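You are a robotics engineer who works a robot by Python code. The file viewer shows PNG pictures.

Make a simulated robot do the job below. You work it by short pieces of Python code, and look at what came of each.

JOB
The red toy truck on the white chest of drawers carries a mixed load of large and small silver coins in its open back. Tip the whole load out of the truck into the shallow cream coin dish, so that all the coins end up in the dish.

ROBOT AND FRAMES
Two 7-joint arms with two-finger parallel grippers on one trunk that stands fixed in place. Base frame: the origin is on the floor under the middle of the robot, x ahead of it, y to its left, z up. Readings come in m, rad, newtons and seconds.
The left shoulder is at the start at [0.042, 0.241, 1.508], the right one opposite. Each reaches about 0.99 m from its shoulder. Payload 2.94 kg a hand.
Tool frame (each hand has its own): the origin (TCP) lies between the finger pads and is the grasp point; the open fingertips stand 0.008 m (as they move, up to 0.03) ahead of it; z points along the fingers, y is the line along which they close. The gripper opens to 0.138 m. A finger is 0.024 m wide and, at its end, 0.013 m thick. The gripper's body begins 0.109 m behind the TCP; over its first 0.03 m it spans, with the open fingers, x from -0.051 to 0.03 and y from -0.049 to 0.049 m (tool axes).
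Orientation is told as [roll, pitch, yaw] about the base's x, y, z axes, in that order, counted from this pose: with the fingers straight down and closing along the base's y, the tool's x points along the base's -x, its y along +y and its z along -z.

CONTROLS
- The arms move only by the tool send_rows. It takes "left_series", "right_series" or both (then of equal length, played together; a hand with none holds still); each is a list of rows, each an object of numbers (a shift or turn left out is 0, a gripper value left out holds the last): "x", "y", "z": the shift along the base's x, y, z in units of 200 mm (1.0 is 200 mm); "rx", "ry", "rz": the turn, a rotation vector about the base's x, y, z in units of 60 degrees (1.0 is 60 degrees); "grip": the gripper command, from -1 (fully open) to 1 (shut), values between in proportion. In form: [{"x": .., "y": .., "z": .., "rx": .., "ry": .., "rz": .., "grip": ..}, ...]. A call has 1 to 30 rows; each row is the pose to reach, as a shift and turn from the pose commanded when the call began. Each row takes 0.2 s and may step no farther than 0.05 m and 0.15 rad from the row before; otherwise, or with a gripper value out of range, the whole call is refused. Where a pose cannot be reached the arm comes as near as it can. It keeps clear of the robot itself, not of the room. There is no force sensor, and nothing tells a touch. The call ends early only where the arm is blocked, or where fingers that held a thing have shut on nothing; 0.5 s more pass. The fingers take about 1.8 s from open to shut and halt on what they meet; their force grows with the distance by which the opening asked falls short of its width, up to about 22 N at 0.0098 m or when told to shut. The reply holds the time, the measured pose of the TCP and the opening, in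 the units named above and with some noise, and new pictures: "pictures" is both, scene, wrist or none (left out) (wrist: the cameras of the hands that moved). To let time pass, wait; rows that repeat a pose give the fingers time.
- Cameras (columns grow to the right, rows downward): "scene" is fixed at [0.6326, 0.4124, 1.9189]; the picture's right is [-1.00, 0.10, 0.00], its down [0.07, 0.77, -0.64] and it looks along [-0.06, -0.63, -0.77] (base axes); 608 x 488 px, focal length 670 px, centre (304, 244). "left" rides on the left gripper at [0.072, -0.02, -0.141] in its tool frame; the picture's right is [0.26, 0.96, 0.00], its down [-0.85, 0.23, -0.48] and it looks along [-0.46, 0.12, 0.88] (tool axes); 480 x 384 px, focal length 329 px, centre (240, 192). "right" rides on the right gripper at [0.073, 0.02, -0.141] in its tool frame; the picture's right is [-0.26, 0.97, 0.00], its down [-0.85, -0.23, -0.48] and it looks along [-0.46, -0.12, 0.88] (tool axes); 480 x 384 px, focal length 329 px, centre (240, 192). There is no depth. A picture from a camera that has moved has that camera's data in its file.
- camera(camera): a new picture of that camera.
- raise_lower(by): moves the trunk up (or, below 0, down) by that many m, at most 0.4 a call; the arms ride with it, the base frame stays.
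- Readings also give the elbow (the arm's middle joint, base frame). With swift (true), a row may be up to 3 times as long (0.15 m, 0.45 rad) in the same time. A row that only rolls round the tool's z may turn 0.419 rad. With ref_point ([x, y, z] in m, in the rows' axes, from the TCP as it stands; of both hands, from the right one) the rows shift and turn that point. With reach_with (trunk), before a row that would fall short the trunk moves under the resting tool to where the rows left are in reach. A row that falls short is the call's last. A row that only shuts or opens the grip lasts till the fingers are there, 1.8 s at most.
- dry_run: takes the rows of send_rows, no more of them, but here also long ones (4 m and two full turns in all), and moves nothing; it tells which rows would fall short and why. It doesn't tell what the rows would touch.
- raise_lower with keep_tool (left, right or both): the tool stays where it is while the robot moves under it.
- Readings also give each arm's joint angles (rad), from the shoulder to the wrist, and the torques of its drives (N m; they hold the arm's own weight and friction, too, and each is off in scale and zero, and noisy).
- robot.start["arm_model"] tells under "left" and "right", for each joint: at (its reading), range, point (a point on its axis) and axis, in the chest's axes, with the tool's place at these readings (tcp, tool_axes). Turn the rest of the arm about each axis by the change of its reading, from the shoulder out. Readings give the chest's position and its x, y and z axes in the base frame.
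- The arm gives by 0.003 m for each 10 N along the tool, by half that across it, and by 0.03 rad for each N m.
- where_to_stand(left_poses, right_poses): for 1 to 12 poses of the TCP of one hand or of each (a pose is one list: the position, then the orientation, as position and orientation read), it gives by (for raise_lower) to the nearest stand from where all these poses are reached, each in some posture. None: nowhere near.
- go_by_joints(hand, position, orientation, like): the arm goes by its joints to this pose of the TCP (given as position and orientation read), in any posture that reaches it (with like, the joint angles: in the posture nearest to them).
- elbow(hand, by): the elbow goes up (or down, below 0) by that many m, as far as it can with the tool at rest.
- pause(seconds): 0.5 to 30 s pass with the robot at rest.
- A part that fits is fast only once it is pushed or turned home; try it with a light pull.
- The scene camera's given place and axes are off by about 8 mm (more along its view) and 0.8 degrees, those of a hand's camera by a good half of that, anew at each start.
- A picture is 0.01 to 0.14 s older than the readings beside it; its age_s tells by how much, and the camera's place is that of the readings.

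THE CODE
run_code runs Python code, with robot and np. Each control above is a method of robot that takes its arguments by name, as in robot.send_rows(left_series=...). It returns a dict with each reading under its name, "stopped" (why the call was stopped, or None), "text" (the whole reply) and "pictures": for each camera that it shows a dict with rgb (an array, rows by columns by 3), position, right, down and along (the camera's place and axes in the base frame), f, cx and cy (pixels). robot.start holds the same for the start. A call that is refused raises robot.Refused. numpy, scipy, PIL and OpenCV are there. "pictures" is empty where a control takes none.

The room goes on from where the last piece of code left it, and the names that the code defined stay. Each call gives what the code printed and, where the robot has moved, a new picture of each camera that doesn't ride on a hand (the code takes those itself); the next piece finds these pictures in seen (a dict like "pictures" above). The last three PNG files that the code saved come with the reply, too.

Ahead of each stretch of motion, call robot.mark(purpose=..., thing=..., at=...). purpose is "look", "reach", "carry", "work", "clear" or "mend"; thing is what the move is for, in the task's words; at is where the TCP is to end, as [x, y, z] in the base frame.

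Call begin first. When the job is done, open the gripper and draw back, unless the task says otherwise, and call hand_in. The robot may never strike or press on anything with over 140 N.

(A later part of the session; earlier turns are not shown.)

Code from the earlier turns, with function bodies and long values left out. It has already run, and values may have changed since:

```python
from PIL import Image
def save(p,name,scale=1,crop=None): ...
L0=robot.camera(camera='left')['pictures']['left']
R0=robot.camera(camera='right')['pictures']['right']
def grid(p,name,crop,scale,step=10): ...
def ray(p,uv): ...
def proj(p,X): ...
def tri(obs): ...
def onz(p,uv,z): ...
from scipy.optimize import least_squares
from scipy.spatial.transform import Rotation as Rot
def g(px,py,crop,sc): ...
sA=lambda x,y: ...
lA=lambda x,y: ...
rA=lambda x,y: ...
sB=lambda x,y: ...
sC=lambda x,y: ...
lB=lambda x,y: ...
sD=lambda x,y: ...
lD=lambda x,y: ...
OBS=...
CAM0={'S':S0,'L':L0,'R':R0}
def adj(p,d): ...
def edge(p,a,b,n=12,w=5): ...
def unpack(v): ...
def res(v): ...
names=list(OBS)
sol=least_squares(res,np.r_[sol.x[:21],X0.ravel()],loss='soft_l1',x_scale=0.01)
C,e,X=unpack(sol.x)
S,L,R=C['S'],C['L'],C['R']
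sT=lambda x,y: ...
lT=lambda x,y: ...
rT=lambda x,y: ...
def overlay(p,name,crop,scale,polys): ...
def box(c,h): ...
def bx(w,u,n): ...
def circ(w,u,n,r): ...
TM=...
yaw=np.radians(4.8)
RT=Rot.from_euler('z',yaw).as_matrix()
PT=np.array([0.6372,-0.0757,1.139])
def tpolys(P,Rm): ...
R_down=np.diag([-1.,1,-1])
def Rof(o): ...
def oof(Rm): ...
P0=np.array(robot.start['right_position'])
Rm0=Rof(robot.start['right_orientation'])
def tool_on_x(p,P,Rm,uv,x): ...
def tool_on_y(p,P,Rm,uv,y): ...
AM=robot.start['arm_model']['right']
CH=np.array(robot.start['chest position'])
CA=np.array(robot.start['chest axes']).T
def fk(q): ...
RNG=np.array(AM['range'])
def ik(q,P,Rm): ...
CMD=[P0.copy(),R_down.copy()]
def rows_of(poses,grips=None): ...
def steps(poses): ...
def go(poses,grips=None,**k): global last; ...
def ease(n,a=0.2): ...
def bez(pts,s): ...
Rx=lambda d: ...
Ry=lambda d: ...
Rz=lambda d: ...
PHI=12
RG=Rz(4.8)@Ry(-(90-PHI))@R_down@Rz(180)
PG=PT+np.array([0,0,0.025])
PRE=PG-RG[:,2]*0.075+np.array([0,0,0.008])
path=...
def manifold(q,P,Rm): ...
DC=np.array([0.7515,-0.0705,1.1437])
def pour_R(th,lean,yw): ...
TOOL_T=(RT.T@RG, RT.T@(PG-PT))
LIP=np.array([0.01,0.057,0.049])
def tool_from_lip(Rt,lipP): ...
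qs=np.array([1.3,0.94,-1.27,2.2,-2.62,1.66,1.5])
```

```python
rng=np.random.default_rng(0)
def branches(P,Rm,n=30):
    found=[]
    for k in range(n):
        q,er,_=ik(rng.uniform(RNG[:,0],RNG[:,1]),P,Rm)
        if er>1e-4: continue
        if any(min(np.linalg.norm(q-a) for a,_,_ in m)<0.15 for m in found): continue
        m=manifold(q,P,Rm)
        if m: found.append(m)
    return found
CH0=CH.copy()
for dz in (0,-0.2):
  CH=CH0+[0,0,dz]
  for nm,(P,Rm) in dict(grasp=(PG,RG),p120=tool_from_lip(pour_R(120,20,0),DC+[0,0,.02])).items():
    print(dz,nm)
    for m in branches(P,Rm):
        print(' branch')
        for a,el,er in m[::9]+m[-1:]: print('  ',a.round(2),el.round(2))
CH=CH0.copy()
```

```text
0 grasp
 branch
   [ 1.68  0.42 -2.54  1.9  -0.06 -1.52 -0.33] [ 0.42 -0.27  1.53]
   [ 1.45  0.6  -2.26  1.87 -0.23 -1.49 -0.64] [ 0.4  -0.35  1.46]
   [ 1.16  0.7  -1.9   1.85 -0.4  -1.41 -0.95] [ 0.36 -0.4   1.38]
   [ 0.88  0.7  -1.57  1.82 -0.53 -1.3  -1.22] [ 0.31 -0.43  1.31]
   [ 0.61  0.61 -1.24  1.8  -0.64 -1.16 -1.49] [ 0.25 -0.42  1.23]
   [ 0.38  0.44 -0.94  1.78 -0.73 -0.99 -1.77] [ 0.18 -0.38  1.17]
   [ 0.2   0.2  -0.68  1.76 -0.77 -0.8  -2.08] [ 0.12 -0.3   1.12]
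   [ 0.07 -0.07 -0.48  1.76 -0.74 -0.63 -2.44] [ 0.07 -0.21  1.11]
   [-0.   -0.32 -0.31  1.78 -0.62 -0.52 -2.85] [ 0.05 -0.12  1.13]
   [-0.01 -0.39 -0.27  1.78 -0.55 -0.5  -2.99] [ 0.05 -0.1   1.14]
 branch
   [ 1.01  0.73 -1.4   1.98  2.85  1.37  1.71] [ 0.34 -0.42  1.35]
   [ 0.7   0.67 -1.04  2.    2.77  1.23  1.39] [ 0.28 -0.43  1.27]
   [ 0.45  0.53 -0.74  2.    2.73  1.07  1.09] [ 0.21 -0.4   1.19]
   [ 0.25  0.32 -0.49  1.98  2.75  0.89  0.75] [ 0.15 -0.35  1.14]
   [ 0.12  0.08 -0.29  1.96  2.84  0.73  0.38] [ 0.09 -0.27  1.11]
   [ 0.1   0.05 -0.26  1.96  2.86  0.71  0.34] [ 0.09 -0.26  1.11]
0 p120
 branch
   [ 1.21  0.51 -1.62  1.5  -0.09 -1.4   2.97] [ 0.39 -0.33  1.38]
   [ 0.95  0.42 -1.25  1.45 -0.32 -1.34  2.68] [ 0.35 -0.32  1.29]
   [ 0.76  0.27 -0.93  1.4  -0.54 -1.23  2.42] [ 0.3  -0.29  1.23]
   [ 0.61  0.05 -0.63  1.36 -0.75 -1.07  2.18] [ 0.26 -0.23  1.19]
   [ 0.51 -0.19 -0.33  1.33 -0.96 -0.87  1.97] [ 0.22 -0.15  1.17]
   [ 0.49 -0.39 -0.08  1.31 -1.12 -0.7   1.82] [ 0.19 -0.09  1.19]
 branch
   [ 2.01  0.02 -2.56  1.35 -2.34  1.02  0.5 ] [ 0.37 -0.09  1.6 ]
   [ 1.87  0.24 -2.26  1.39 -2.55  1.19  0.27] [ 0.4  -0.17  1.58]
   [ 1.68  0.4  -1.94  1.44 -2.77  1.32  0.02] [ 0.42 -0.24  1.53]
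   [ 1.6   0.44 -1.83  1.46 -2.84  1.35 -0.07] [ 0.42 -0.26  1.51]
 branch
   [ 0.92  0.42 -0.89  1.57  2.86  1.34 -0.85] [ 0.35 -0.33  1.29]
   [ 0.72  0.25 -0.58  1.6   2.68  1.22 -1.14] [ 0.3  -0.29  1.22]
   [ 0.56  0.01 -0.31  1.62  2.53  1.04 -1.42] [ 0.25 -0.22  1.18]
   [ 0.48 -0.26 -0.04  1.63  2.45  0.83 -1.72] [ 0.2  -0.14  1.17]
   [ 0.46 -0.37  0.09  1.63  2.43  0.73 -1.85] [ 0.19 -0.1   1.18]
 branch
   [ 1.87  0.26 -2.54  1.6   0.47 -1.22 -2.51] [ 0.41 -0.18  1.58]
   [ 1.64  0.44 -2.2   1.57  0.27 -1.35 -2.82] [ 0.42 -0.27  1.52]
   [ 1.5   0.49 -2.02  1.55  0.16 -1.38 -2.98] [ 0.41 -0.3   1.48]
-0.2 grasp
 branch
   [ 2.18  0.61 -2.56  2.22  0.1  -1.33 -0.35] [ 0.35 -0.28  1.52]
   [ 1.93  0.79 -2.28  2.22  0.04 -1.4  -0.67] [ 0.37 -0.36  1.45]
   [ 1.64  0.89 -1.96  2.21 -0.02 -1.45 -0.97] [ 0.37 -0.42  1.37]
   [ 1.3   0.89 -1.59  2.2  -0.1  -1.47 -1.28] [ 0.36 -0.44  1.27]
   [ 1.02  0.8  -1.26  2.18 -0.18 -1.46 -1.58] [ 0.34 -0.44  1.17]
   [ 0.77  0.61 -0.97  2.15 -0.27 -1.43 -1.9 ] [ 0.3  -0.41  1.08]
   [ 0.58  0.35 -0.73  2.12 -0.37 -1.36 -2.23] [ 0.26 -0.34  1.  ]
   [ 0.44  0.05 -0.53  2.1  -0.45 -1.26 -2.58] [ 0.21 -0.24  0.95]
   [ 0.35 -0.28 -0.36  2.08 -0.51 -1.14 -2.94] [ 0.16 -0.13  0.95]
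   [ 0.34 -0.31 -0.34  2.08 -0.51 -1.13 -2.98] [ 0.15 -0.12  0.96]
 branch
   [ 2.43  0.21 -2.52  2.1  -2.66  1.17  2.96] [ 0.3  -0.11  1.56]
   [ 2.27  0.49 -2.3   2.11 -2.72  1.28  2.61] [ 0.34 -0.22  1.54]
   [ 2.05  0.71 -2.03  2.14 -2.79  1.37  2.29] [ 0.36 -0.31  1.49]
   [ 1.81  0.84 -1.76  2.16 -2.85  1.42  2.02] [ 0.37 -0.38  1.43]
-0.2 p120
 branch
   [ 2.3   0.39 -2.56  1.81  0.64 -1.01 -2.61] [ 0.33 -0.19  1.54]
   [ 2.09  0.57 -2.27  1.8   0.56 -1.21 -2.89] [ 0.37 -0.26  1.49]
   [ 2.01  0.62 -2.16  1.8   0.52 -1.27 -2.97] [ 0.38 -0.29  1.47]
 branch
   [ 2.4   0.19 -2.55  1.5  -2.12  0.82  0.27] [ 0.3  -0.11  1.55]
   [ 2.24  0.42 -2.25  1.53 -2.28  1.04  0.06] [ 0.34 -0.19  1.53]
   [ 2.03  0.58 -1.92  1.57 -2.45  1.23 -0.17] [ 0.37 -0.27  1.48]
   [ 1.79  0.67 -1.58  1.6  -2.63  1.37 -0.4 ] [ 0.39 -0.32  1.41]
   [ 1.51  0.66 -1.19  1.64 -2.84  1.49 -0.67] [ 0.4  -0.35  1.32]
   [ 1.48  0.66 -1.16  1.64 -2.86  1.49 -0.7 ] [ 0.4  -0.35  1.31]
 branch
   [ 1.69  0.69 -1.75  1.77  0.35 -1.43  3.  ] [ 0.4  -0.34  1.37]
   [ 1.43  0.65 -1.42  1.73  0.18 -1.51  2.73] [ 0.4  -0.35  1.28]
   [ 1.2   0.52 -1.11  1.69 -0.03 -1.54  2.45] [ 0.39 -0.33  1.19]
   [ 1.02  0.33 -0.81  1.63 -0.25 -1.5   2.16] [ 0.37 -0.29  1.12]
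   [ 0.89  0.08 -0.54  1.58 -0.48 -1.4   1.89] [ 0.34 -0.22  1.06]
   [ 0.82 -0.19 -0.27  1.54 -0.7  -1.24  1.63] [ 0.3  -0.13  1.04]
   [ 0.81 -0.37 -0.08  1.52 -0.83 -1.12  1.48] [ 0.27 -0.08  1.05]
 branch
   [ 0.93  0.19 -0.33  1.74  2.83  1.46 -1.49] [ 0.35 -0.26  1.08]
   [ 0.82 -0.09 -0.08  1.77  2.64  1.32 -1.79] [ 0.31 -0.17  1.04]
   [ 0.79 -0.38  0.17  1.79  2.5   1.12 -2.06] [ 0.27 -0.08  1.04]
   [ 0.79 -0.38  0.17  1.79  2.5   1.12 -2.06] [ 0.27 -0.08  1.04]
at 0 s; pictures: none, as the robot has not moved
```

```python
AM=robot.start['arm_model']['left'];RNG=np.array(AM['range'])
PR0,RR0=P0.copy(),Rm0.copy()
P0=np.array(robot.start['left_position']);Rm0=Rof(robot.start['left_orientation'])
CMD=[P0.copy(),R_down.copy()]
def go(poses,grips=None,**k):
    global last
    last=robot.send_rows(left_series=rows_of(poses,grips),**k)
    if last['stopped'] is None: CMD[0],CMD[1]=poses[-1][0].copy(),poses[-1][1].copy()
    print('stopped',last['stopped'],'t',last['clock']);print('cmd',CMD[0],oof(CMD[1]))
    print('pos',last['left_position'],'rot err',Rot.from_matrix(Rof(last['left_orientation'])@CMD[1].T).as_rotvec(),'gap',last['left_finger_gap'])
    print('q',last['left_joint angles'],'tau',last['left_joint torques'],'elbow',last['left_elbow'])
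    return last
for sg in(1,-1):
    path=[(bez([P0,(0.46,0.08,1.50),PRE-RG[:,2]*0.10+np.array([0,0.02,.05]),PRE],s),Rz(4.8*s)@Ry(-(90-PHI)*s)@R_down@Rz(sg*180*s)) for s in ease(28,0.15)]
    print(sg,steps(path));q=np.array(AM['at'])
    for i,(P,Rm) in enumerate(path):
        q,er,pts=ik(q,P,Rm)
        if i%3==0: print(P,q.round(2),round(er,4),'elb',pts[3].round(2),'wr',pts[5].round(2))
    print(robot.dry_run(left_series=rows_of(path))['text'])
qs=np.array([0.9,0.3,-1.57,1.8,-0.5,-1.3,-1.2])
for nm,(P,Rm) in dict(pre=(PRE,RG),grasp=(PG,RG),p60=tool_from_lip(pour_R(60,20,0),DC+[0,0,.04]),p120=tool_from_lip(pour_R(120,20,0),DC+[0,0,.02])).items():
    print(nm,P,oof(Rm));qs=ik(qs,P,Rm)[0]
    for a,el,er in manifold(qs,P,Rm)[::9]: print('  ',a.round(2),el.round(2),round(er,4))
grid(L0,'l.png',(0,110,110,230),8);grid(L0,'l2.png',(350,190,480,310),8)
a=Image.fromarray(R0['rgb']);grid(R0,'r.png',(10,180,130,290),8)
```

```text
1 (np.float64(0.021952767644237835), 0.1427271707218654)
[0.5701 0.1325 1.5395] [ 1.81  0.87 -1.03  1.52  1.94 -1.97  1.15] 0.0 elb [0.36 0.38 1.65] wr [0.57 0.13 1.8 ]
[0.5472 0.1188 1.5268] [ 1.78  0.92 -0.99  1.74  1.89 -1.9   1.04] 0.0 elb [0.35 0.4  1.64] wr [0.52 0.12 1.78]
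[0.5175 0.0901 1.4929] [ 1.72  0.94 -0.97  2.03  1.75 -1.8   0.86] 0.0 elb [0.35 0.42 1.63] wr [0.45 0.09 1.74]
[0.4986 0.0568 1.4472] [ 1.68  0.89 -1.04  2.25  1.53 -1.75  0.69] 0.0 elb [0.36 0.4  1.61] wr [0.39 0.05 1.68]
[0.4901 0.0218 1.394 ] [ 1.65  0.79 -1.22  2.38  1.22 -1.74  0.51] 0.0 elb [0.39 0.37 1.59] wr [0.34 0.02 1.6 ]
[ 0.4916 -0.0123  1.3378] [ 1.66  0.64 -1.49  2.39  0.9  -1.76  0.32] 0.0 elb [0.4  0.32 1.57] wr [ 0.31 -0.02  1.52]
[ 0.5029 -0.0424  1.2832] [ 1.7   0.46 -1.78  2.3   0.65 -1.77  0.12] 0.0 elb [0.41 0.26 1.55] wr [ 0.29 -0.05  1.43]
[ 0.5236 -0.0659  1.2346] [ 1.75  0.27 -2.02  2.13  0.54 -1.77 -0.07] 0.0 elb [0.41 0.19 1.54] wr [ 0.29 -0.08  1.34]
[ 0.5515 -0.0794  1.1982] [ 1.78  0.08 -2.21  1.94  0.52 -1.76 -0.28] 0.0 elb [0.4  0.12 1.53] wr [ 0.3  -0.1   1.27]
[ 0.5641 -0.0818  1.1876] [ 1.79  0.02 -2.28  1.86  0.53 -1.75 -0.36] 0.0 elb [0.39 0.1  1.52] wr [ 0.31 -0.1   1.24]
every row is in reach
-1 (np.float64(0.021952767644237835), 0.14699223159957173)
[0.5701 0.1325 1.5395] [ 1.82  0.87 -1.03  1.52  1.94 -1.96  1.18] 0.0 elb [0.36 0.38 1.65] wr [0.57 0.13 1.8 ]
[0.5472 0.1188 1.5268] [ 1.82  0.94 -1.05  1.74  1.92 -1.86  1.53] 0.0 elb [0.35 0.41 1.65] wr [0.52 0.12 1.78]
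[0.5175 0.0901 1.4929] [ 1.82  0.99 -1.1   2.03  1.8  -1.7   2.14] 0.0 elb [0.34 0.42 1.66] wr [0.45 0.09 1.74]
[0.4986 0.0568 1.4472] [ 1.81  0.95 -1.19  2.26  1.57 -1.61  2.78] 0.0 elb [0.35 0.41 1.65] wr [0.39 0.05 1.68]
[0.4901 0.0218 1.394 ] [ 1.32  0.55 -0.9   2.37  1.02 -2.01  3.  ] 0.0819 elb [0.4  0.33 1.45] wr [0.34 0.02 1.6 ]
[ 0.4916 -0.0123  1.3378] [ 0.89  0.08 -0.9   2.27  0.05 -2.01  3.  ] 0.135 elb [0.33 0.21 1.26] wr [ 0.3  -0.02  1.53]
[ 0.5029 -0.0424  1.2832] [ 0.34 -0.3  -0.84  2.01 -0.76 -1.76  2.87] 0.0 elb [0.15 0.11 1.16] wr [ 0.29 -0.05  1.43]
[ 0.5236 -0.0659  1.2346] [-0.11 -0.4  -0.78  1.81 -1.13 -1.09  3.  ] 0.1158 elb [0.01 0.08 1.15] wr [ 0.29 -0.06  1.3 ]
[ 0.5515 -0.0794  1.1982] [-0.25 -0.4  -0.63  1.63 -1.45 -0.66  3.  ] 0.3239 elb [-0.03  0.08  1.15] wr [ 0.29 -0.05  1.2 ]
[ 0.5641 -0.0818  1.1876] [-0.14 -0.4  -0.61  1.54 -1.52 -0.69  3.  ] 0.3907 elb [0.01 0.09 1.14] wr [ 0.31 -0.07  1.2 ]
left hand would fall short: row 12, 13, 14, 15, 16, 17, 18, 19, 20, 21, 22, 23, 24, 25, 26 (row 12: joint 6, 7 at its end (1 is at the shoulder); short by 0.011 m and 0.07 rad; another posture of the arm reaches the last pose; with reach_with the robot looks for a place from which the rows are in reach)
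pre [ 0.5641 -0.0818  1.1876] [ 0.      1.3614 -3.0578]
   [ 2.26 -0.38 -2.56  1.9   0.92 -1.3   0.09] [ 0.27 -0.05  1.59] 0.0
   [ 2.01 -0.15 -2.43  1.88  0.74 -1.57 -0.13] [0.35 0.03 1.57] 0.0
   [ 1.75  0.04 -2.26  1.86  0.5  -1.77 -0.4 ] [0.39 0.11 1.51] 0.0
   [ 1.5   0.16 -2.07  1.81  0.22 -1.87 -0.69] [0.41 0.18 1.44] 0.0
   [ 1.25  0.22 -1.86  1.76 -0.07 -1.88 -0.99] [0.39 0.22 1.36] 0.0
   [ 0.99  0.21 -1.63  1.7  -0.36 -1.81 -1.28] [0.35 0.24 1.28] 0.0
   [ 0.71  0.14 -1.37  1.64 -0.66 -1.65 -1.56] [0.28 0.24 1.2 ] 0.0
   [ 0.46  0.02 -1.13  1.6  -0.91 -1.43 -1.77] [0.2  0.21 1.15] 0.0
   [ 0.22 -0.16 -0.91  1.56 -1.15 -1.17 -1.94] [0.12 0.16 1.13] 0.0
   [-0.   -0.38 -0.71  1.54 -1.39 -0.87 -2.05] [0.04 0.09 1.14] 0.0
grasp [ 0.6372 -0.0757  1.164 ] [ 0.      1.3614 -3.0578]
   [ 1.93 -0.15 -2.55  1.67  0.68 -1.4  -0.17] [0.36 0.04 1.54] 0.0
   [ 1.71  0.05 -2.33  1.64  0.44 -1.57 -0.44] [0.4  0.12 1.5 ] 0.0
   [ 1.47  0.18 -2.1   1.6   0.18 -1.66 -0.72] [0.41 0.19 1.43] 0.0
   [ 1.22  0.23 -1.84  1.54 -0.1  -1.66 -1.  ] [0.39 0.23 1.35] 0.0
   [ 0.97  0.22 -1.56  1.49 -0.37 -1.58 -1.27] [0.34 0.25 1.27] 0.0
   [ 0.71  0.12 -1.25  1.43 -0.67 -1.42 -1.53] [0.28 0.24 1.2 ] 0.0
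   [ 0.49 -0.02 -0.98  1.39 -0.93 -1.22 -1.73] [0.21 0.2  1.16] 0.0
   [ 0.3  -0.22 -0.72  1.35 -1.18 -0.98 -1.88] [0.14 0.14 1.14] 0.0
p60 [ 0.7549 -0.1198  1.2222] [ 1.0826  0.399  -1.9753]
   [ 1.99  0.09 -2.54  1.43  0.4  -0.73  0.73] [0.38 0.11 1.6 ] 0.0
   [ 1.8   0.24 -2.24  1.43  0.36 -0.87  0.38] [0.41 0.18 1.55] 0.0
   [ 1.57  0.33 -1.92  1.42  0.27 -0.98  0.05] [0.42 0.23 1.48] 0.0
   [ 1.32  0.33 -1.59  1.39  0.14 -1.06 -0.27] [0.4  0.25 1.4 ] 0.0
   [ 1.09  0.24 -1.26  1.35 -0.01 -1.09 -0.58] [0.37 0.24 1.32] 0.0
   [ 0.88  0.06 -0.91  1.3  -0.21 -1.07 -0.92] [0.32 0.2  1.25] 0.0
   [ 0.74 -0.15 -0.6   1.26 -0.39 -1.   -1.21] [0.28 0.14 1.22] 0.0
   [ 0.66 -0.39 -0.29  1.22 -0.58 -0.89 -1.5 ] [0.23 0.07 1.22] 0.0
p120 [ 0.7631 -0.0628  1.2248] [ 1.2876 -0.5594 -1.604 ]
   [ 1.88  0.18 -2.56  1.48  0.16 -1.01  1.86] [0.4  0.15 1.57] 0.0
   [ 1.68  0.34 -2.25  1.46  0.04 -1.06  1.53] [0.42 0.23 1.52] 0.0
   [ 1.44  0.43 -1.92  1.44 -0.09 -1.07  1.21] [0.41 0.28 1.45] 0.0
   [ 1.2   0.43 -1.58  1.41 -0.22 -1.05  0.91] [0.39 0.3  1.37] 0.0
   [ 0.96  0.34 -1.24  1.38 -0.36 -0.99  0.6 ] [0.35 0.29 1.29] 0.0
   [ 0.77  0.18 -0.92  1.35 -0.49 -0.89  0.29] [0.3  0.25 1.23] 0.0
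   [ 0.6  -0.06 -0.59  1.32 -0.61 -0.76 -0.07] [0.25 0.18 1.19] 0.0
   [ 0.52 -0.31 -0.3   1.3  -0.69 -0.62 -0.4 ] [0.21 0.11 1.18] 0.0
at 0 s; pictures: scene, l.png, l2.png, r.png
```

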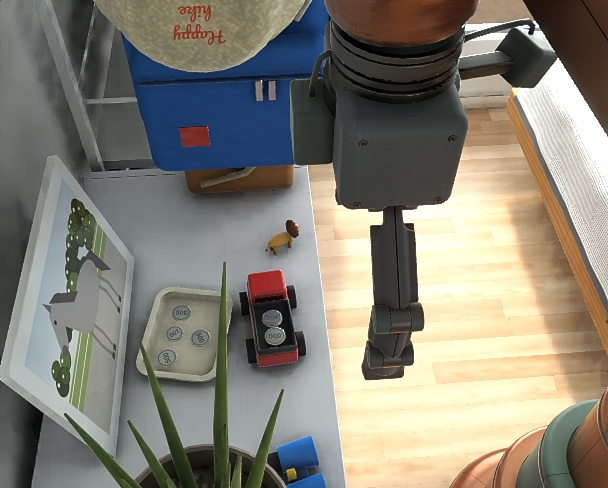

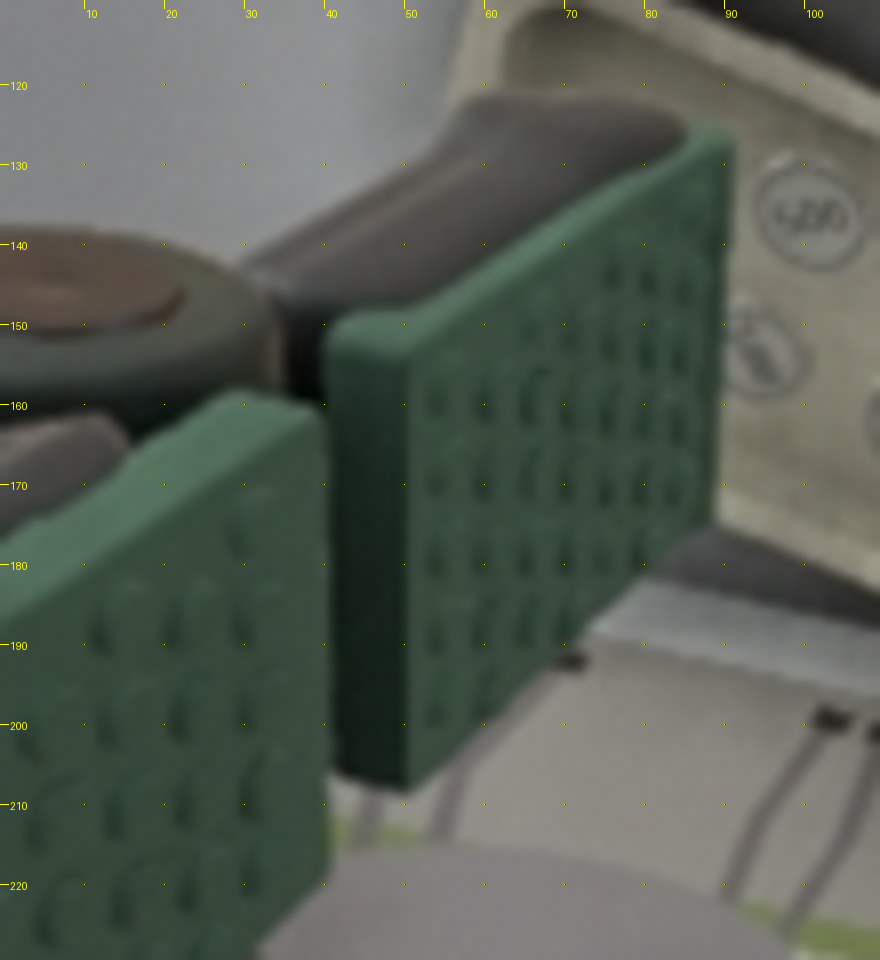

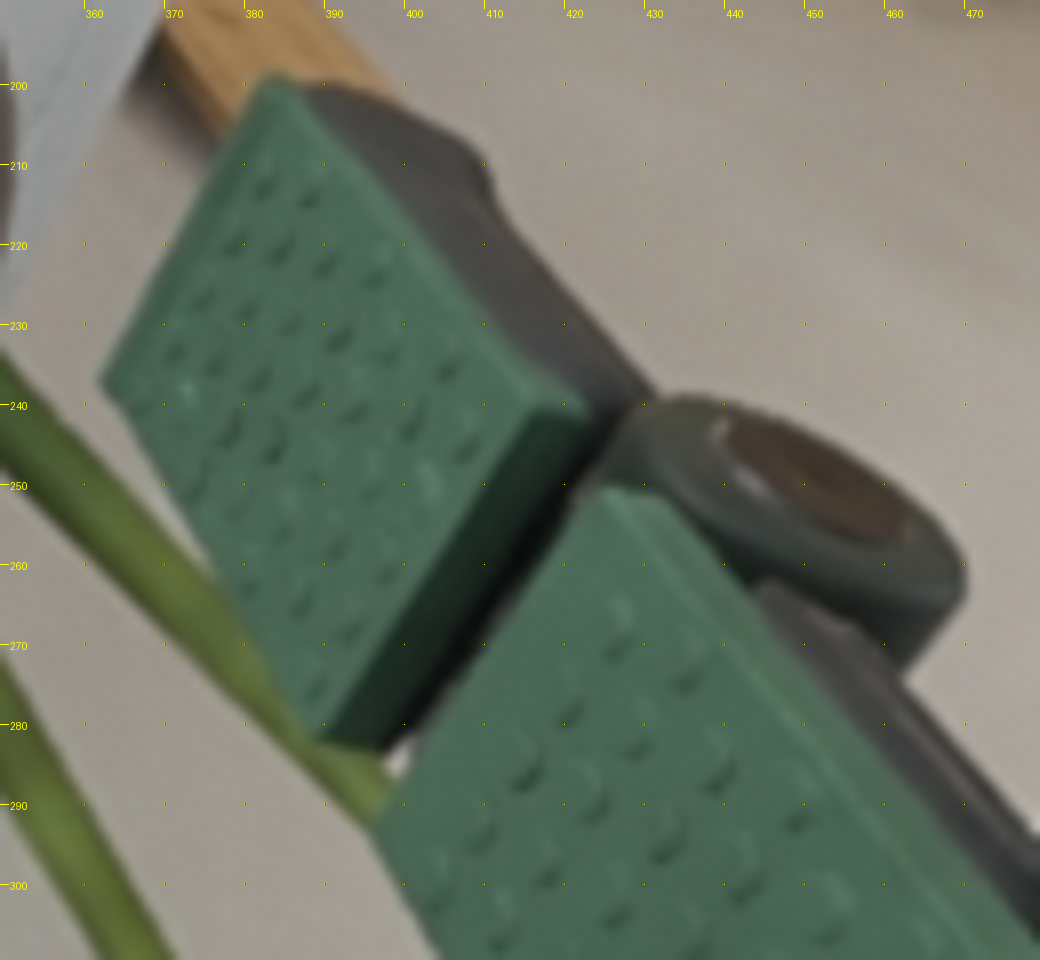

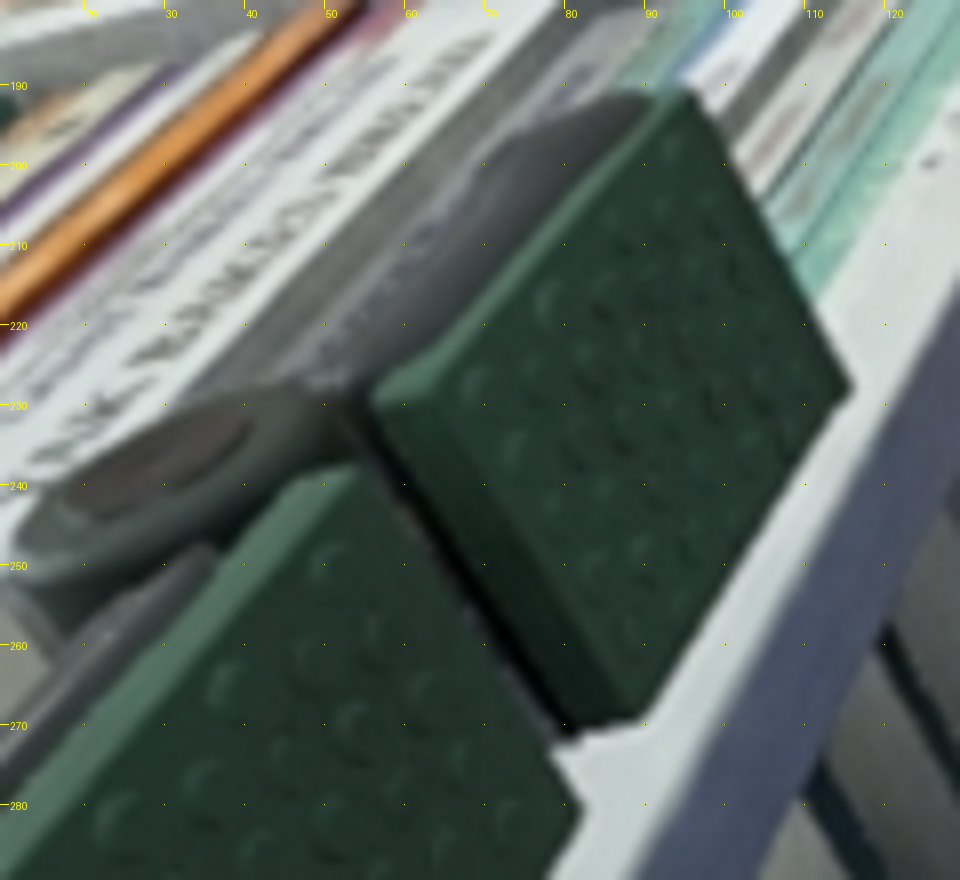

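```python
l1=lambda x,y:g(x,y,(0,110),8);l2=lambda x,y:g(x,y,(350,190),8);r1=lambda x,y:g(x,y,(10,180),8)
PAD={'L':[((1,-1,0),l1(735,133)),((-1,-1,0),l1(718,523)),((1,-1,1),l1(412,357)),((-1,-1,1),l1(408,797)),((1,1,0),l2(268,72)),((-1,1,0),l2(97,381)),((1,1,1),l2(535,408)),((-1,1,1),l2(315,742))],
'R':[((1,-1,0),r1(692,85)),((-1,-1,0),r1(857,386)),((1,-1,1),r1(425,397)),((-1,-1,1),r1(643,724)),((1,1,0),rT(428,198)),((-1,1,0),rT(442,537)),((1,1,1),rT(695,380)),((-1,1,1),rT(695,762))]}
TP={'L':(P0,Rm0),'R':(PR0,RR0)}
def res2(v):
    r=list(res(v[4:]));C,_,_=unpack(v[4:]);hw,yy,zt,ze=v[:4]
    r+=[(hw-.012)/.001,(yy-.0695)/.001,(zt-.008)/.002]
    for c in 'LR':
        for (a,b,k),uv in PAD[c]: r+=list((proj(C[c],TP[c][0]+TP[c][1]@[a*hw,b*yy,ze if k else zt])-uv)/0.7)
    return np.array(r)
sol2=least_squares(res2,np.r_[.012,.069,.008,-.028,sol.x],x_scale=0.01)
print(sol2.cost,sol2.x[:4],sol2.x[4:22].reshape(3,6));print((res2(sol2.x)[-32:]*.7).reshape(-1,2).round(1).tolist())
C2,e2,X2=unpack(sol2.x[4:]);print(e2)
for n in ['c100','c500','da','hubF','hubR','bedcorner','leaf1']: print(n,X2[n],X2[n]-X[n])
for c in 'LR':
    print(c,[tool_on_y(adj(CAM0[c],np.zeros(6)),*TP[c],uv,b*.069).round(4).tolist() for (a,b,k),uv in PAD[c]])
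```

```text
40.64035067301002 [ 0.0119  0.0712  0.0065 -0.0281] [[ 0.0055 -0.0041  0.0014  0.0109  0.003   0.0125]
 [ 0.0022  0.0024 -0.0051 -0.0054  0.0063 -0.0071]
 [ 0.0052  0.0004  0.0014  0.0017  0.0057  0.0019]]
[[-0.4, -0.4], [-1.0, -2.1], [0.4, 0.3], [1.0, 1.2], [0.1, 0.1], [0.9, -0.6], [-0.6, -0.1], [-0.6, 1.0], [-0.5, -0.4], [-0.9, -0.3], [0.8, -0.5], [0.4, 1.3], [0.5, 0.1], [1.6, -1.7], [-1.2, 0.2], [-0.5, 1.0]]
[0.5641 0.0021 1.1391]
c100 [ 0.637  -0.0665  1.1809] [-0.      0.0012 -0.0003]
c500 [ 0.6343 -0.0373  1.1833] [ 0.      0.0011 -0.0002]
da [ 0.7341 -0.066   1.1445] [-0.0004  0.0008 -0.001 ]
hubF [ 0.6032 -0.1155  1.1553] [ 0.0001  0.001  -0.0007]
hubR [ 0.5968 -0.0405  1.1553] [ 0.0002  0.0009 -0.0007]
bedcorner [ 0.6147 -0.0887  1.1872] [ 0.0002  0.001  -0.0007]
leaf1 [0.6695 0.1106 1.5348] [ 0.0014  0.0009 -0.0015]
L [[0.0165, -0.069, -0.0075], [-0.0075, -0.069, -0.0064], [0.0175, -0.069, -0.041], [-0.0043, -0.069, -0.0413], [0.0145, 0.069, -0.001], [-0.0096, 0.069, -0.0011], [0.0148, 0.069, -0.0353], [-0.0083, 0.069, -0.0353]]
R [[0.018, -0.069, 0.0028], [-0.0053, -0.069, 0.003], [0.0186, -0.069, -0.0313], [-0.004, -0.069, -0.0307], [0.0177, 0.069, 0.0041], [-0.0074, 0.069, 0.0057], [0.0185, 0.069, -0.0311], [-0.0045, 0.069, -0.0307]]
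at 0 s; pictures: none, as the robot has not moved
```

```python
path=[(bez([P0,(0.46,0.08,1.50),PRE-RG[:,2]*0.10+np.array([0,0.02,.05]),PRE],s),Rz(4.8*s)@Ry(-(90-PHI)*s)@R_down@Rz(180*s)) for s in ease(28,0.15)]
robot.mark(purpose='reach',thing='red toy truck',at=PG.tolist())
go(path)
L1=robot.camera(camera='left')['pictures']['left'];R1=robot.camera(camera='right')['pictures']['right'];S1=robot.camera(camera='scene')['pictures']['scene']
P1,Rm1=np.array(last['left_position']),Rof(last['left_orientation'])
save(L1,'l.png',2);save(R1,'r.png',2);save(S1,'s.png',2)
print(last['text'])
```

```text
stopped None t 6.2
cmd [ 0.5641 -0.0818  1.1876] [ 0.      1.3614 -3.0578]
pos [0.5632, -0.0826, 1.1878] rot err [-0.0018  0.0032  0.003 ] gap 0.1379
q [1.845, -0.021, -2.321, 1.869, 0.592, -1.707, -0.297] tau [21.51, 8.97, 6.62, -2.87, -0.87, -1.47, 0.06] elbow [0.3809, 0.0835, 1.5381]
clock: 6.2
left_position: [0.5632, -0.0826, 1.1878]
left_orientation: [0.007, 1.358, -3.048]
left_finger_gap: 0.1379
left_joint angles: [1.845, -0.021, -2.321, 1.869, 0.592, -1.707, -0.297]
left_joint torques: [21.51, 8.97, 6.62, -2.87, -0.87, -1.47, 0.06]
left_elbow: [0.3809, 0.0835, 1.5381]
right_position: [0.4753, -0.2664, 1.5425]
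right_orientation: [0.001, 0.001, 0.0]
right_finger_gap: 0.1378
right_joint angles: [1.731, 1.26, -1.073, 1.524, -1.222, 2.009, -2.388]
right_joint torques: [20.33, 3.75, 7.02, -2.62, 1.51, -0.06, -0.06]
right_elbow: [0.2735, -0.5033, 1.6441]
left joints allow a turn about the tool's z of: [2.967, -4.887]
trunk travel left (down, up): [-0.652, 0.082]
chest position: [0.0001, 0.0007, 1.4829]
chest axes: [[1.0, 0.0, -0.0018], [0.0, 1.0, 0.0002], [0.0018, -0.0002, 1.0]]
at 6 s; pictures: scene, l.png, r.png, s.png
```

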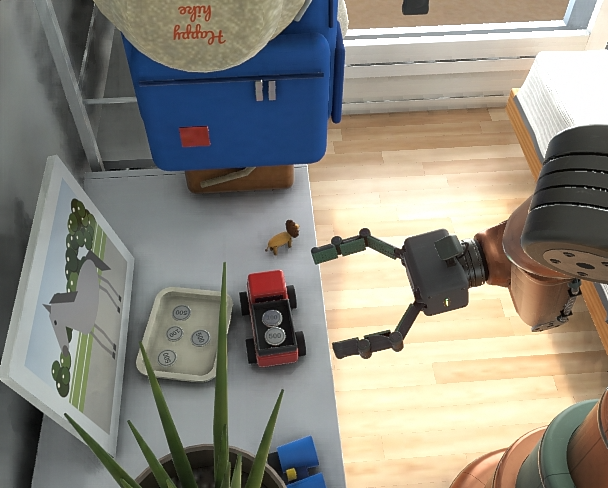

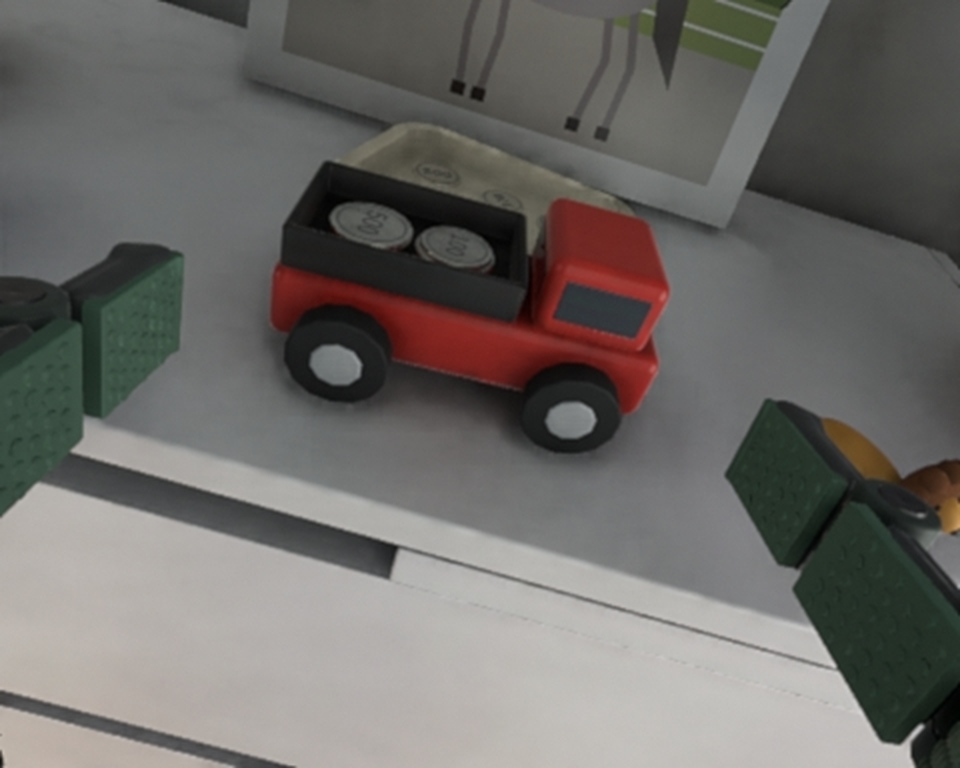

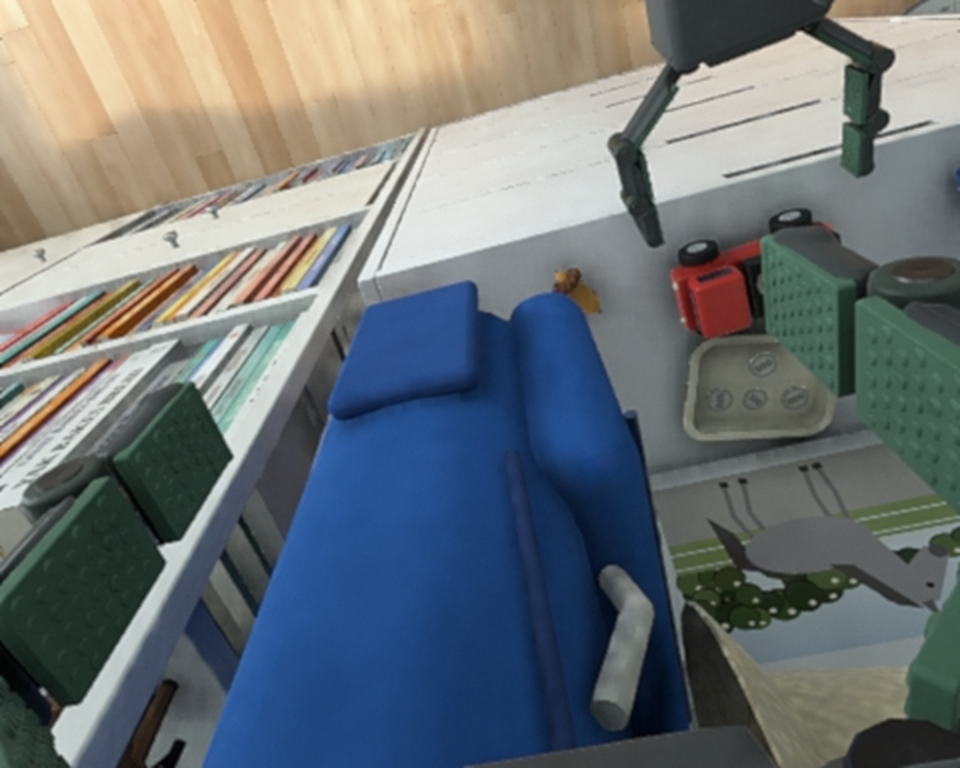

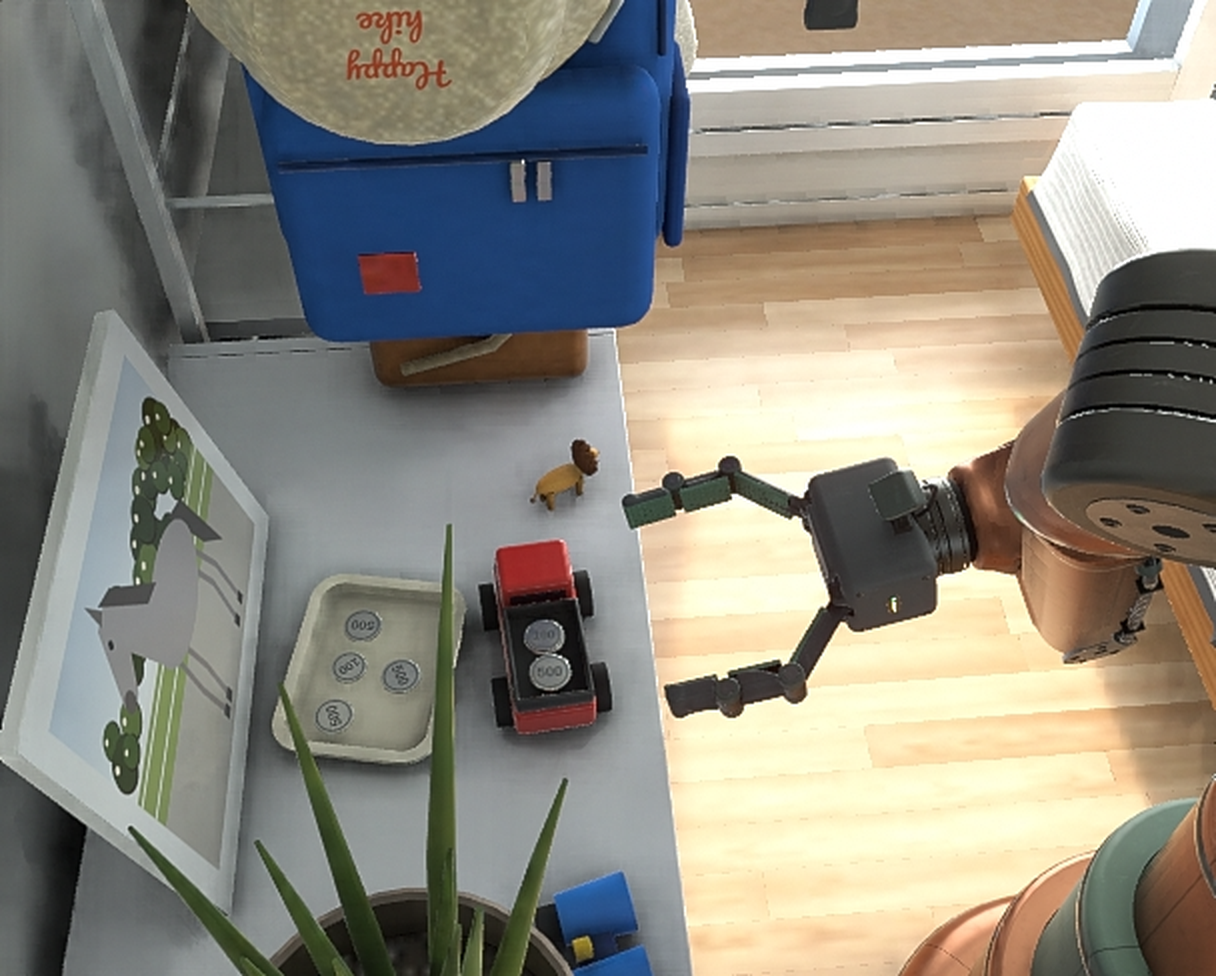

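```python
def bright(p,gm=0.6):
    q=dict(p);q['rgb']=(255*(p['rgb']/255.)**gm).astype(np.uint8);return q
grid(bright(L1,0.7),'l.png',(125,30,345,240),6,10)
grid(S1,'s.png',(295,215,435,375),7,10)
grid(bright(R1,0.7),'r.png',(295,0,455,135),7,10)
```

```text
at 6 s; pictures: l.png, s.png, r.png
```

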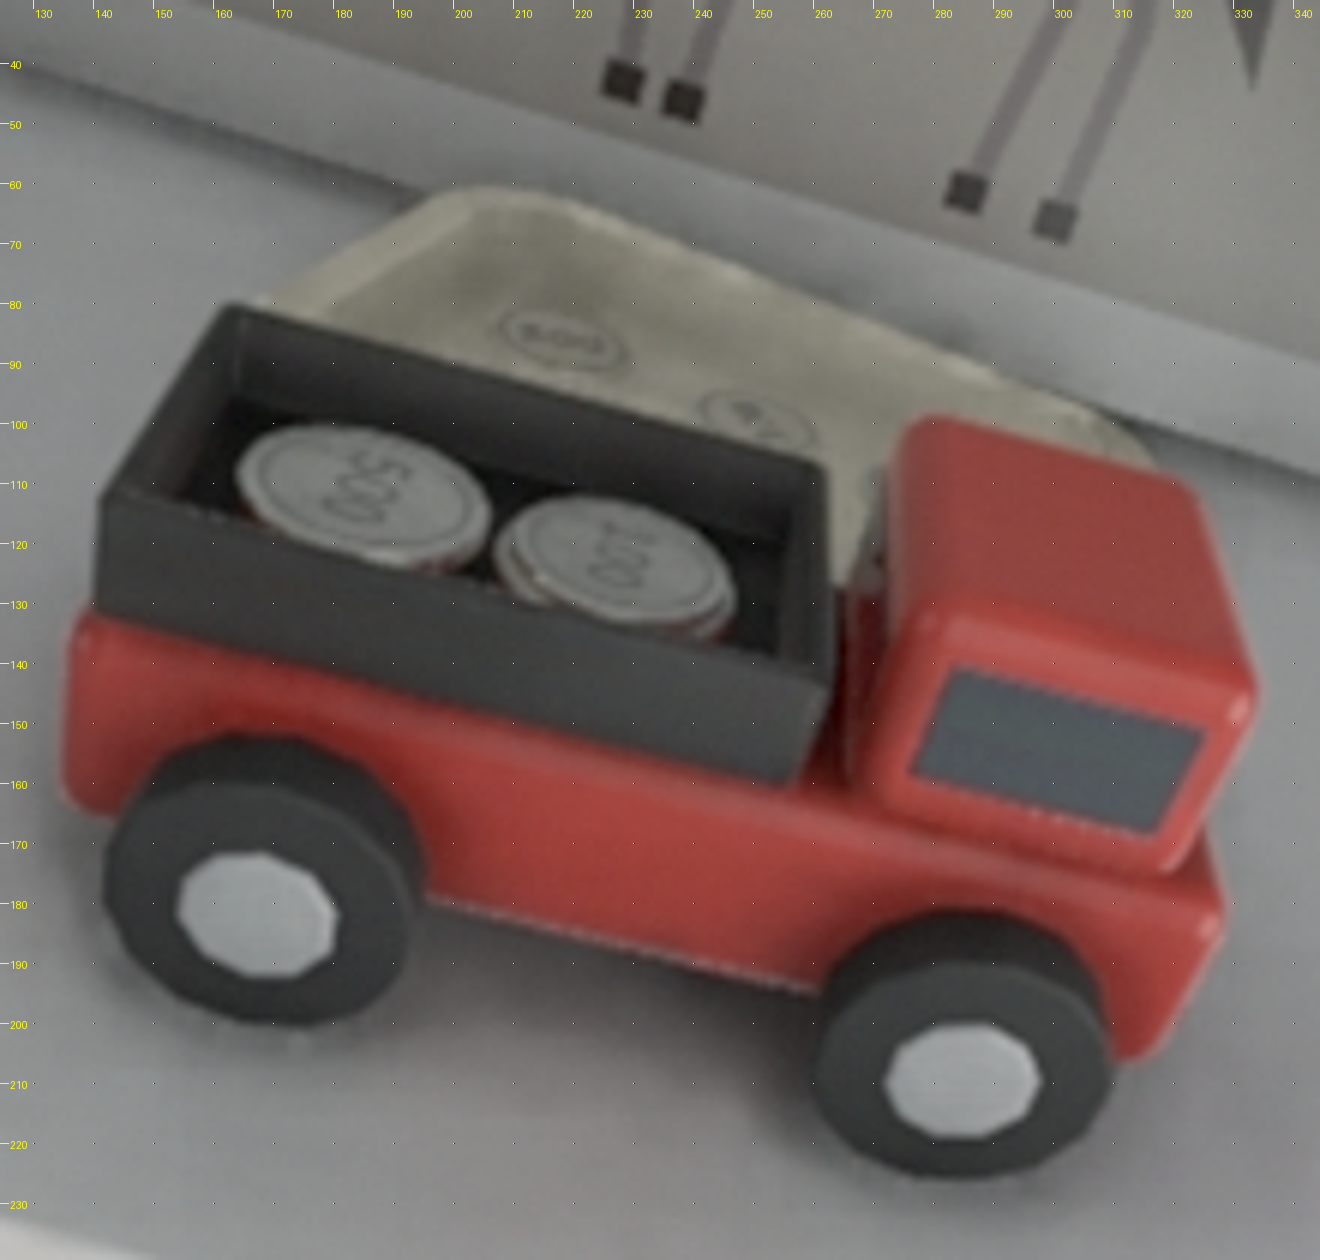

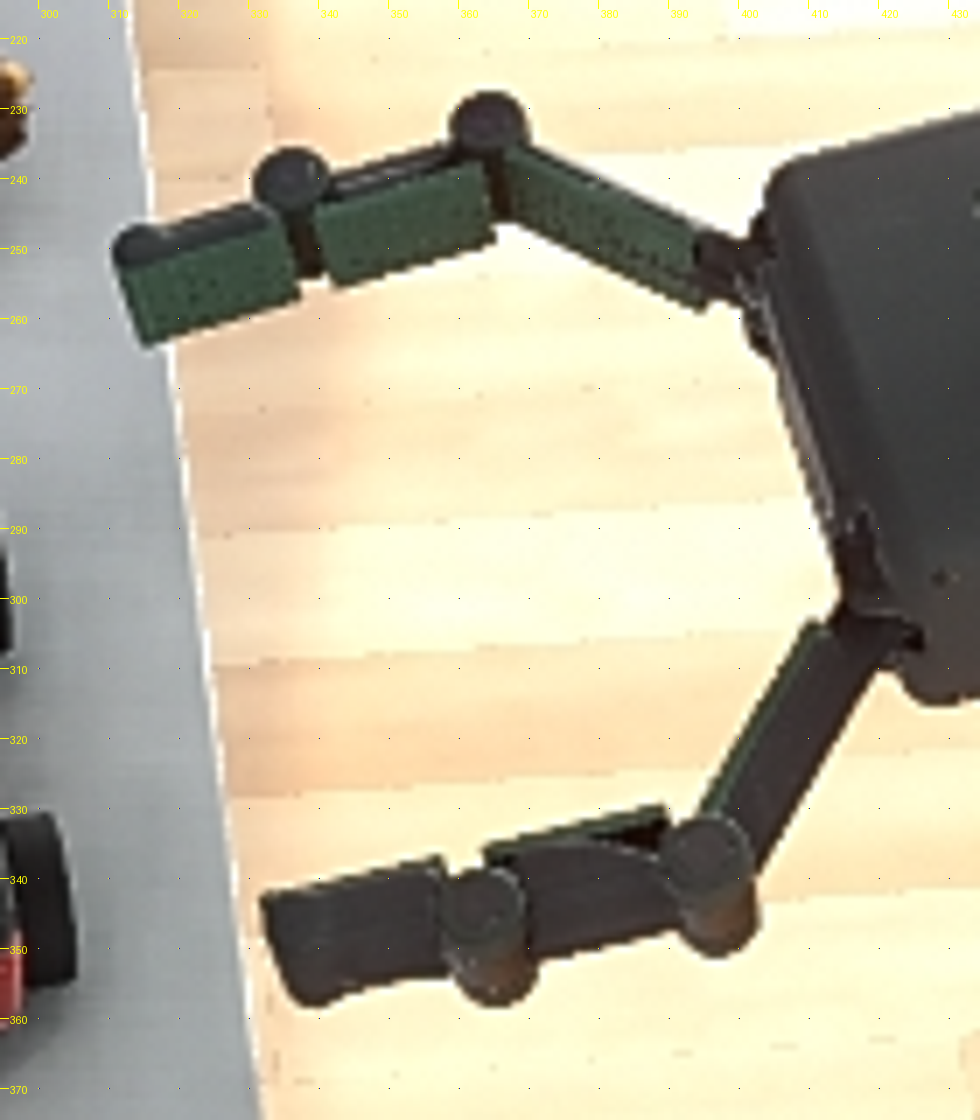

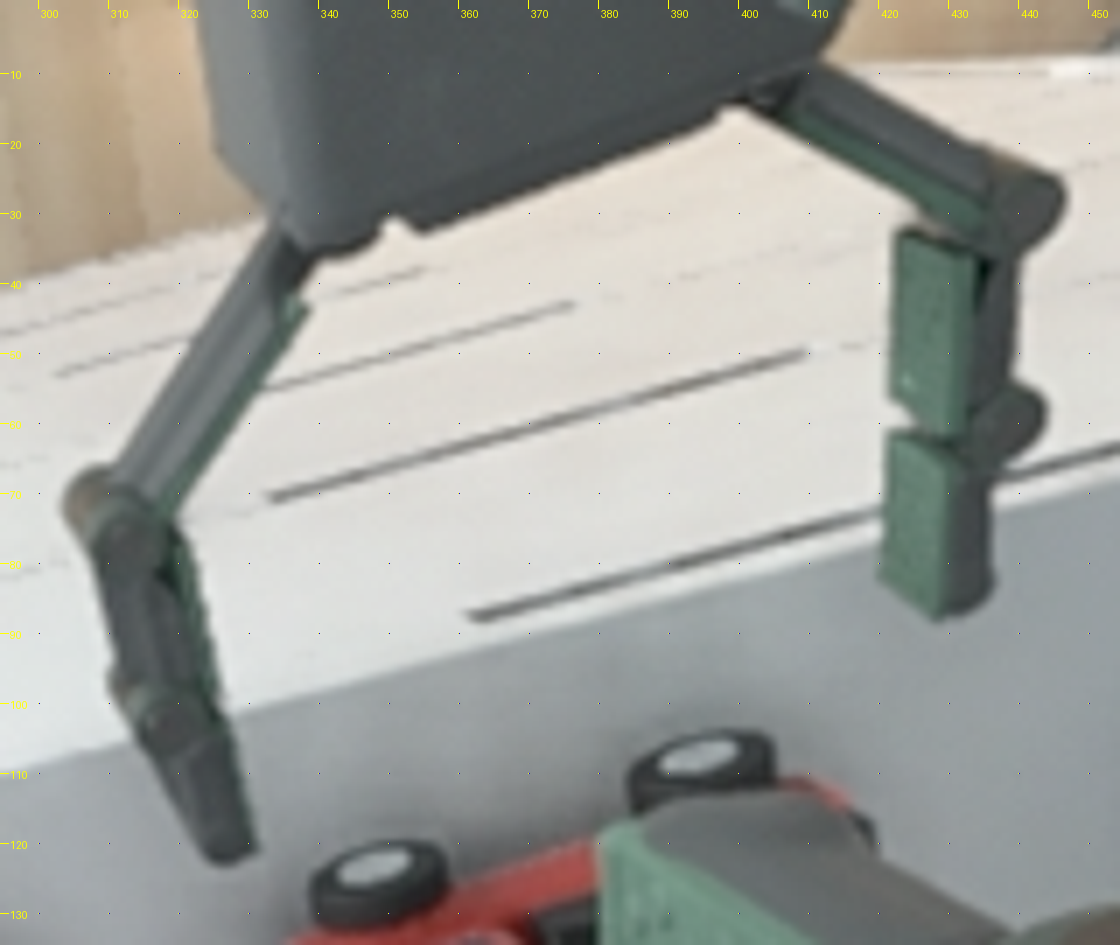

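```python
m1=lambda x,y:g(x,y,(125,30),6);s1=lambda x,y:g(x,y,(295,215),7);rr1=lambda x,y:g(x,y,(295,0),7)
for n,uv in dict(hoof1=m1(623,82),hoof2=m1(683,101),hoof3=m1(965,192),hoof4=m1(1055,221),db=m1(563,340),hubF=m1(963,1080),hubR=m1(258,915),c500=m1(364,489),c100=m1(617,557),bedcorner=m1(829,680)).items(): OBS[n]['M']=uv
def adjL(p,d):
    # d in base axes at the start pose -> carried along with the camera
    A=np.array([p['right'],p['down'],p['along']]).T@np.array([L0['right'],L0['down'],L0['along']])
    return adj(p,np.r_[A@d[:3],A@d[3:]])
def adj2(p,d):
    q=adj(p,d);q['cx']=p['cx'];q['cy']=p['cy'];return q
PAD1={'S':[((-1,1,0),s1(143,350)),((-1,1,1),s1(302,297)),((1,-1,0),s1(260,897)),((1,-1,1),s1(444,855))],
      'R':[((-1,-1,0),rr1(878,578)),((1,-1,0),rr1(937,621)),((-1,-1,1),rr1(887,430)),((1,1,0),rr1(260,853))]}
def res3(v):
    r=list(res2(v[12:]));C,_,X=unpack(v[16:]);hw,yy,zt,ze=v[12:16]
    r+=list(v[0:3]/.0006)+list(v[3:6]/.002)+list(v[6:9]/.0006)+list(v[9:12]/.002)
    M=adj2(adjL(L1,v[22:28]),v[:6]);Rr=adj2(adj(R1,v[28:34]),v[6:12])
    for n in names:
        if 'M' in OBS1[n]: r+=list((proj(M,X[n])-OBS1[n]['M'])/0.5)
    for n,uv in dict(hubF=rr1(374,868),hubR=rr1(699,756)).items(): r+=list((proj(Rr,X[n])-uv)/0.4)
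    for c,cam in (('S',C['S']),('R',Rr)):
        for (a,b,k),uv in PAD1[c]: r+=list((proj(cam,P1+Rm1@[a*hw,b*yy,ze if k else zt])-uv)/0.6)
    return np.array(r)
OBS1={n:dict(o) for n,o in OBS.items()}
for o in OBS.values(): o.pop('M',None)
sol3=least_squares(res3,np.r_[np.zeros(12),sol2.x],x_scale=0.01,loss='soft_l1');v=sol3.x
print(sol3.cost,v[:12],v[12:16],v[16:34].reshape(3,6));print((res3(v)[-40:]*.55).reshape(-1,2).round(1).tolist())
C3,e3,X3=unpack(v[16:]);print(e3)
for n in ['c100','c500','da','db','hubF','hubR','bedcorner','leaf1']: print(n,X3[n],X3[n]-X[n])
S,L,R=C3['S'],C3['L'],C3['R'];DL=v[22:28].copy();DS=v[16:22].copy();DR=v[28:34].copy();M=adj2(adjL(L1,DL),v[:6])
dv=X3['hubR']-X3['hubF'];yaw=np.arctan2(-dv[0],dv[1]);print(np.degrees(yaw),np.linalg.norm(dv))
RT=Rz(np.degrees(yaw));PT=(X3['hubR']+X3['hubF'])/2+RT@[0.0375,0,-0.0152];print(PT)
TM=[(bx((-.0255,.0255),(-.0625,.0625),(.012,.035)),'yellow'),(bx((-.0235,.0235),(-.056,-.018),(.035,.060)),'cyan'),(bx((-.0235,.0235),(-.0125,.059),(.035,.048)),'lime')]+[(circ(a*.0365,b*.0377,.0152,.0152),'white') for a in(-1,1) for b in(-1,1)]
overlay(bright(M,.7),'l.png',(125,30,345,240),6,tpolys(PT,RT));overlay(S,'s.png',(220,255,330,385),8,tpolys(PT,RT));overlay(R,'r.png',(320,90,440,190),8,tpolys(PT,RT))
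```

```text
38.027475643480436 [ 0.0003 -0.0001  0.0005 -0.0002 -0.0008 -0.0007 -0.     -0.0002 -0.
 -0.0009  0.0003 -0.0001] [ 0.0117  0.0705  0.0073 -0.0267] [[ 0.0068 -0.003  -0.0001  0.0099  0.0037  0.014 ]
 [ 0.0029  0.0028 -0.0077 -0.0066  0.0052 -0.0072]
 [ 0.0059  0.0005 -0.0013 -0.0005  0.0045  0.0009]]
[[0.4, -0.0], [0.0, -0.0], [-0.2, 0.1], [0.1, -0.2], [-0.2, -0.1], [-0.1, 0.1], [0.1, -0.0], [0.2, 0.0], [0.0, -0.1], [-0.1, 0.0], [-0.0, -0.3], [0.0, 0.0], [-0.3, -0.8], [0.5, 0.3], [-0.3, -0.0], [0.1, -0.9], [0.4, 0.2], [0.2, 0.3], [-0.7, -0.6], [-0.3, 0.5]]
[0.5654 0.0015 1.1364]
c100 [ 0.6381 -0.0659  1.1799] [ 0.0011  0.0018 -0.0012]
c500 [ 0.6358 -0.038   1.18  ] [ 0.0015  0.0004 -0.0035]
da [ 0.7359 -0.0669  1.141 ] [ 0.0014 -0.0002 -0.0045]
db [ 0.779  -0.0399  1.141 ] [ 0.0014 -0.0002 -0.0045]
hubF [ 0.6051 -0.1166  1.1506] [ 0.002  -0.0001 -0.0055]
hubR [ 0.5986 -0.0416  1.1506] [ 0.002  -0.0002 -0.0055]
bedcorner [ 0.6162 -0.0899  1.1855] [ 0.0018 -0.0003 -0.0024]
leaf1 [0.6709 0.1106 1.5321] [ 0.0028  0.0009 -0.0042]
4.9816440058346 0.07528899283328436
[ 0.6392 -0.0758  1.1354]
at 6 s; pictures: l.png, s.png, r.png
```

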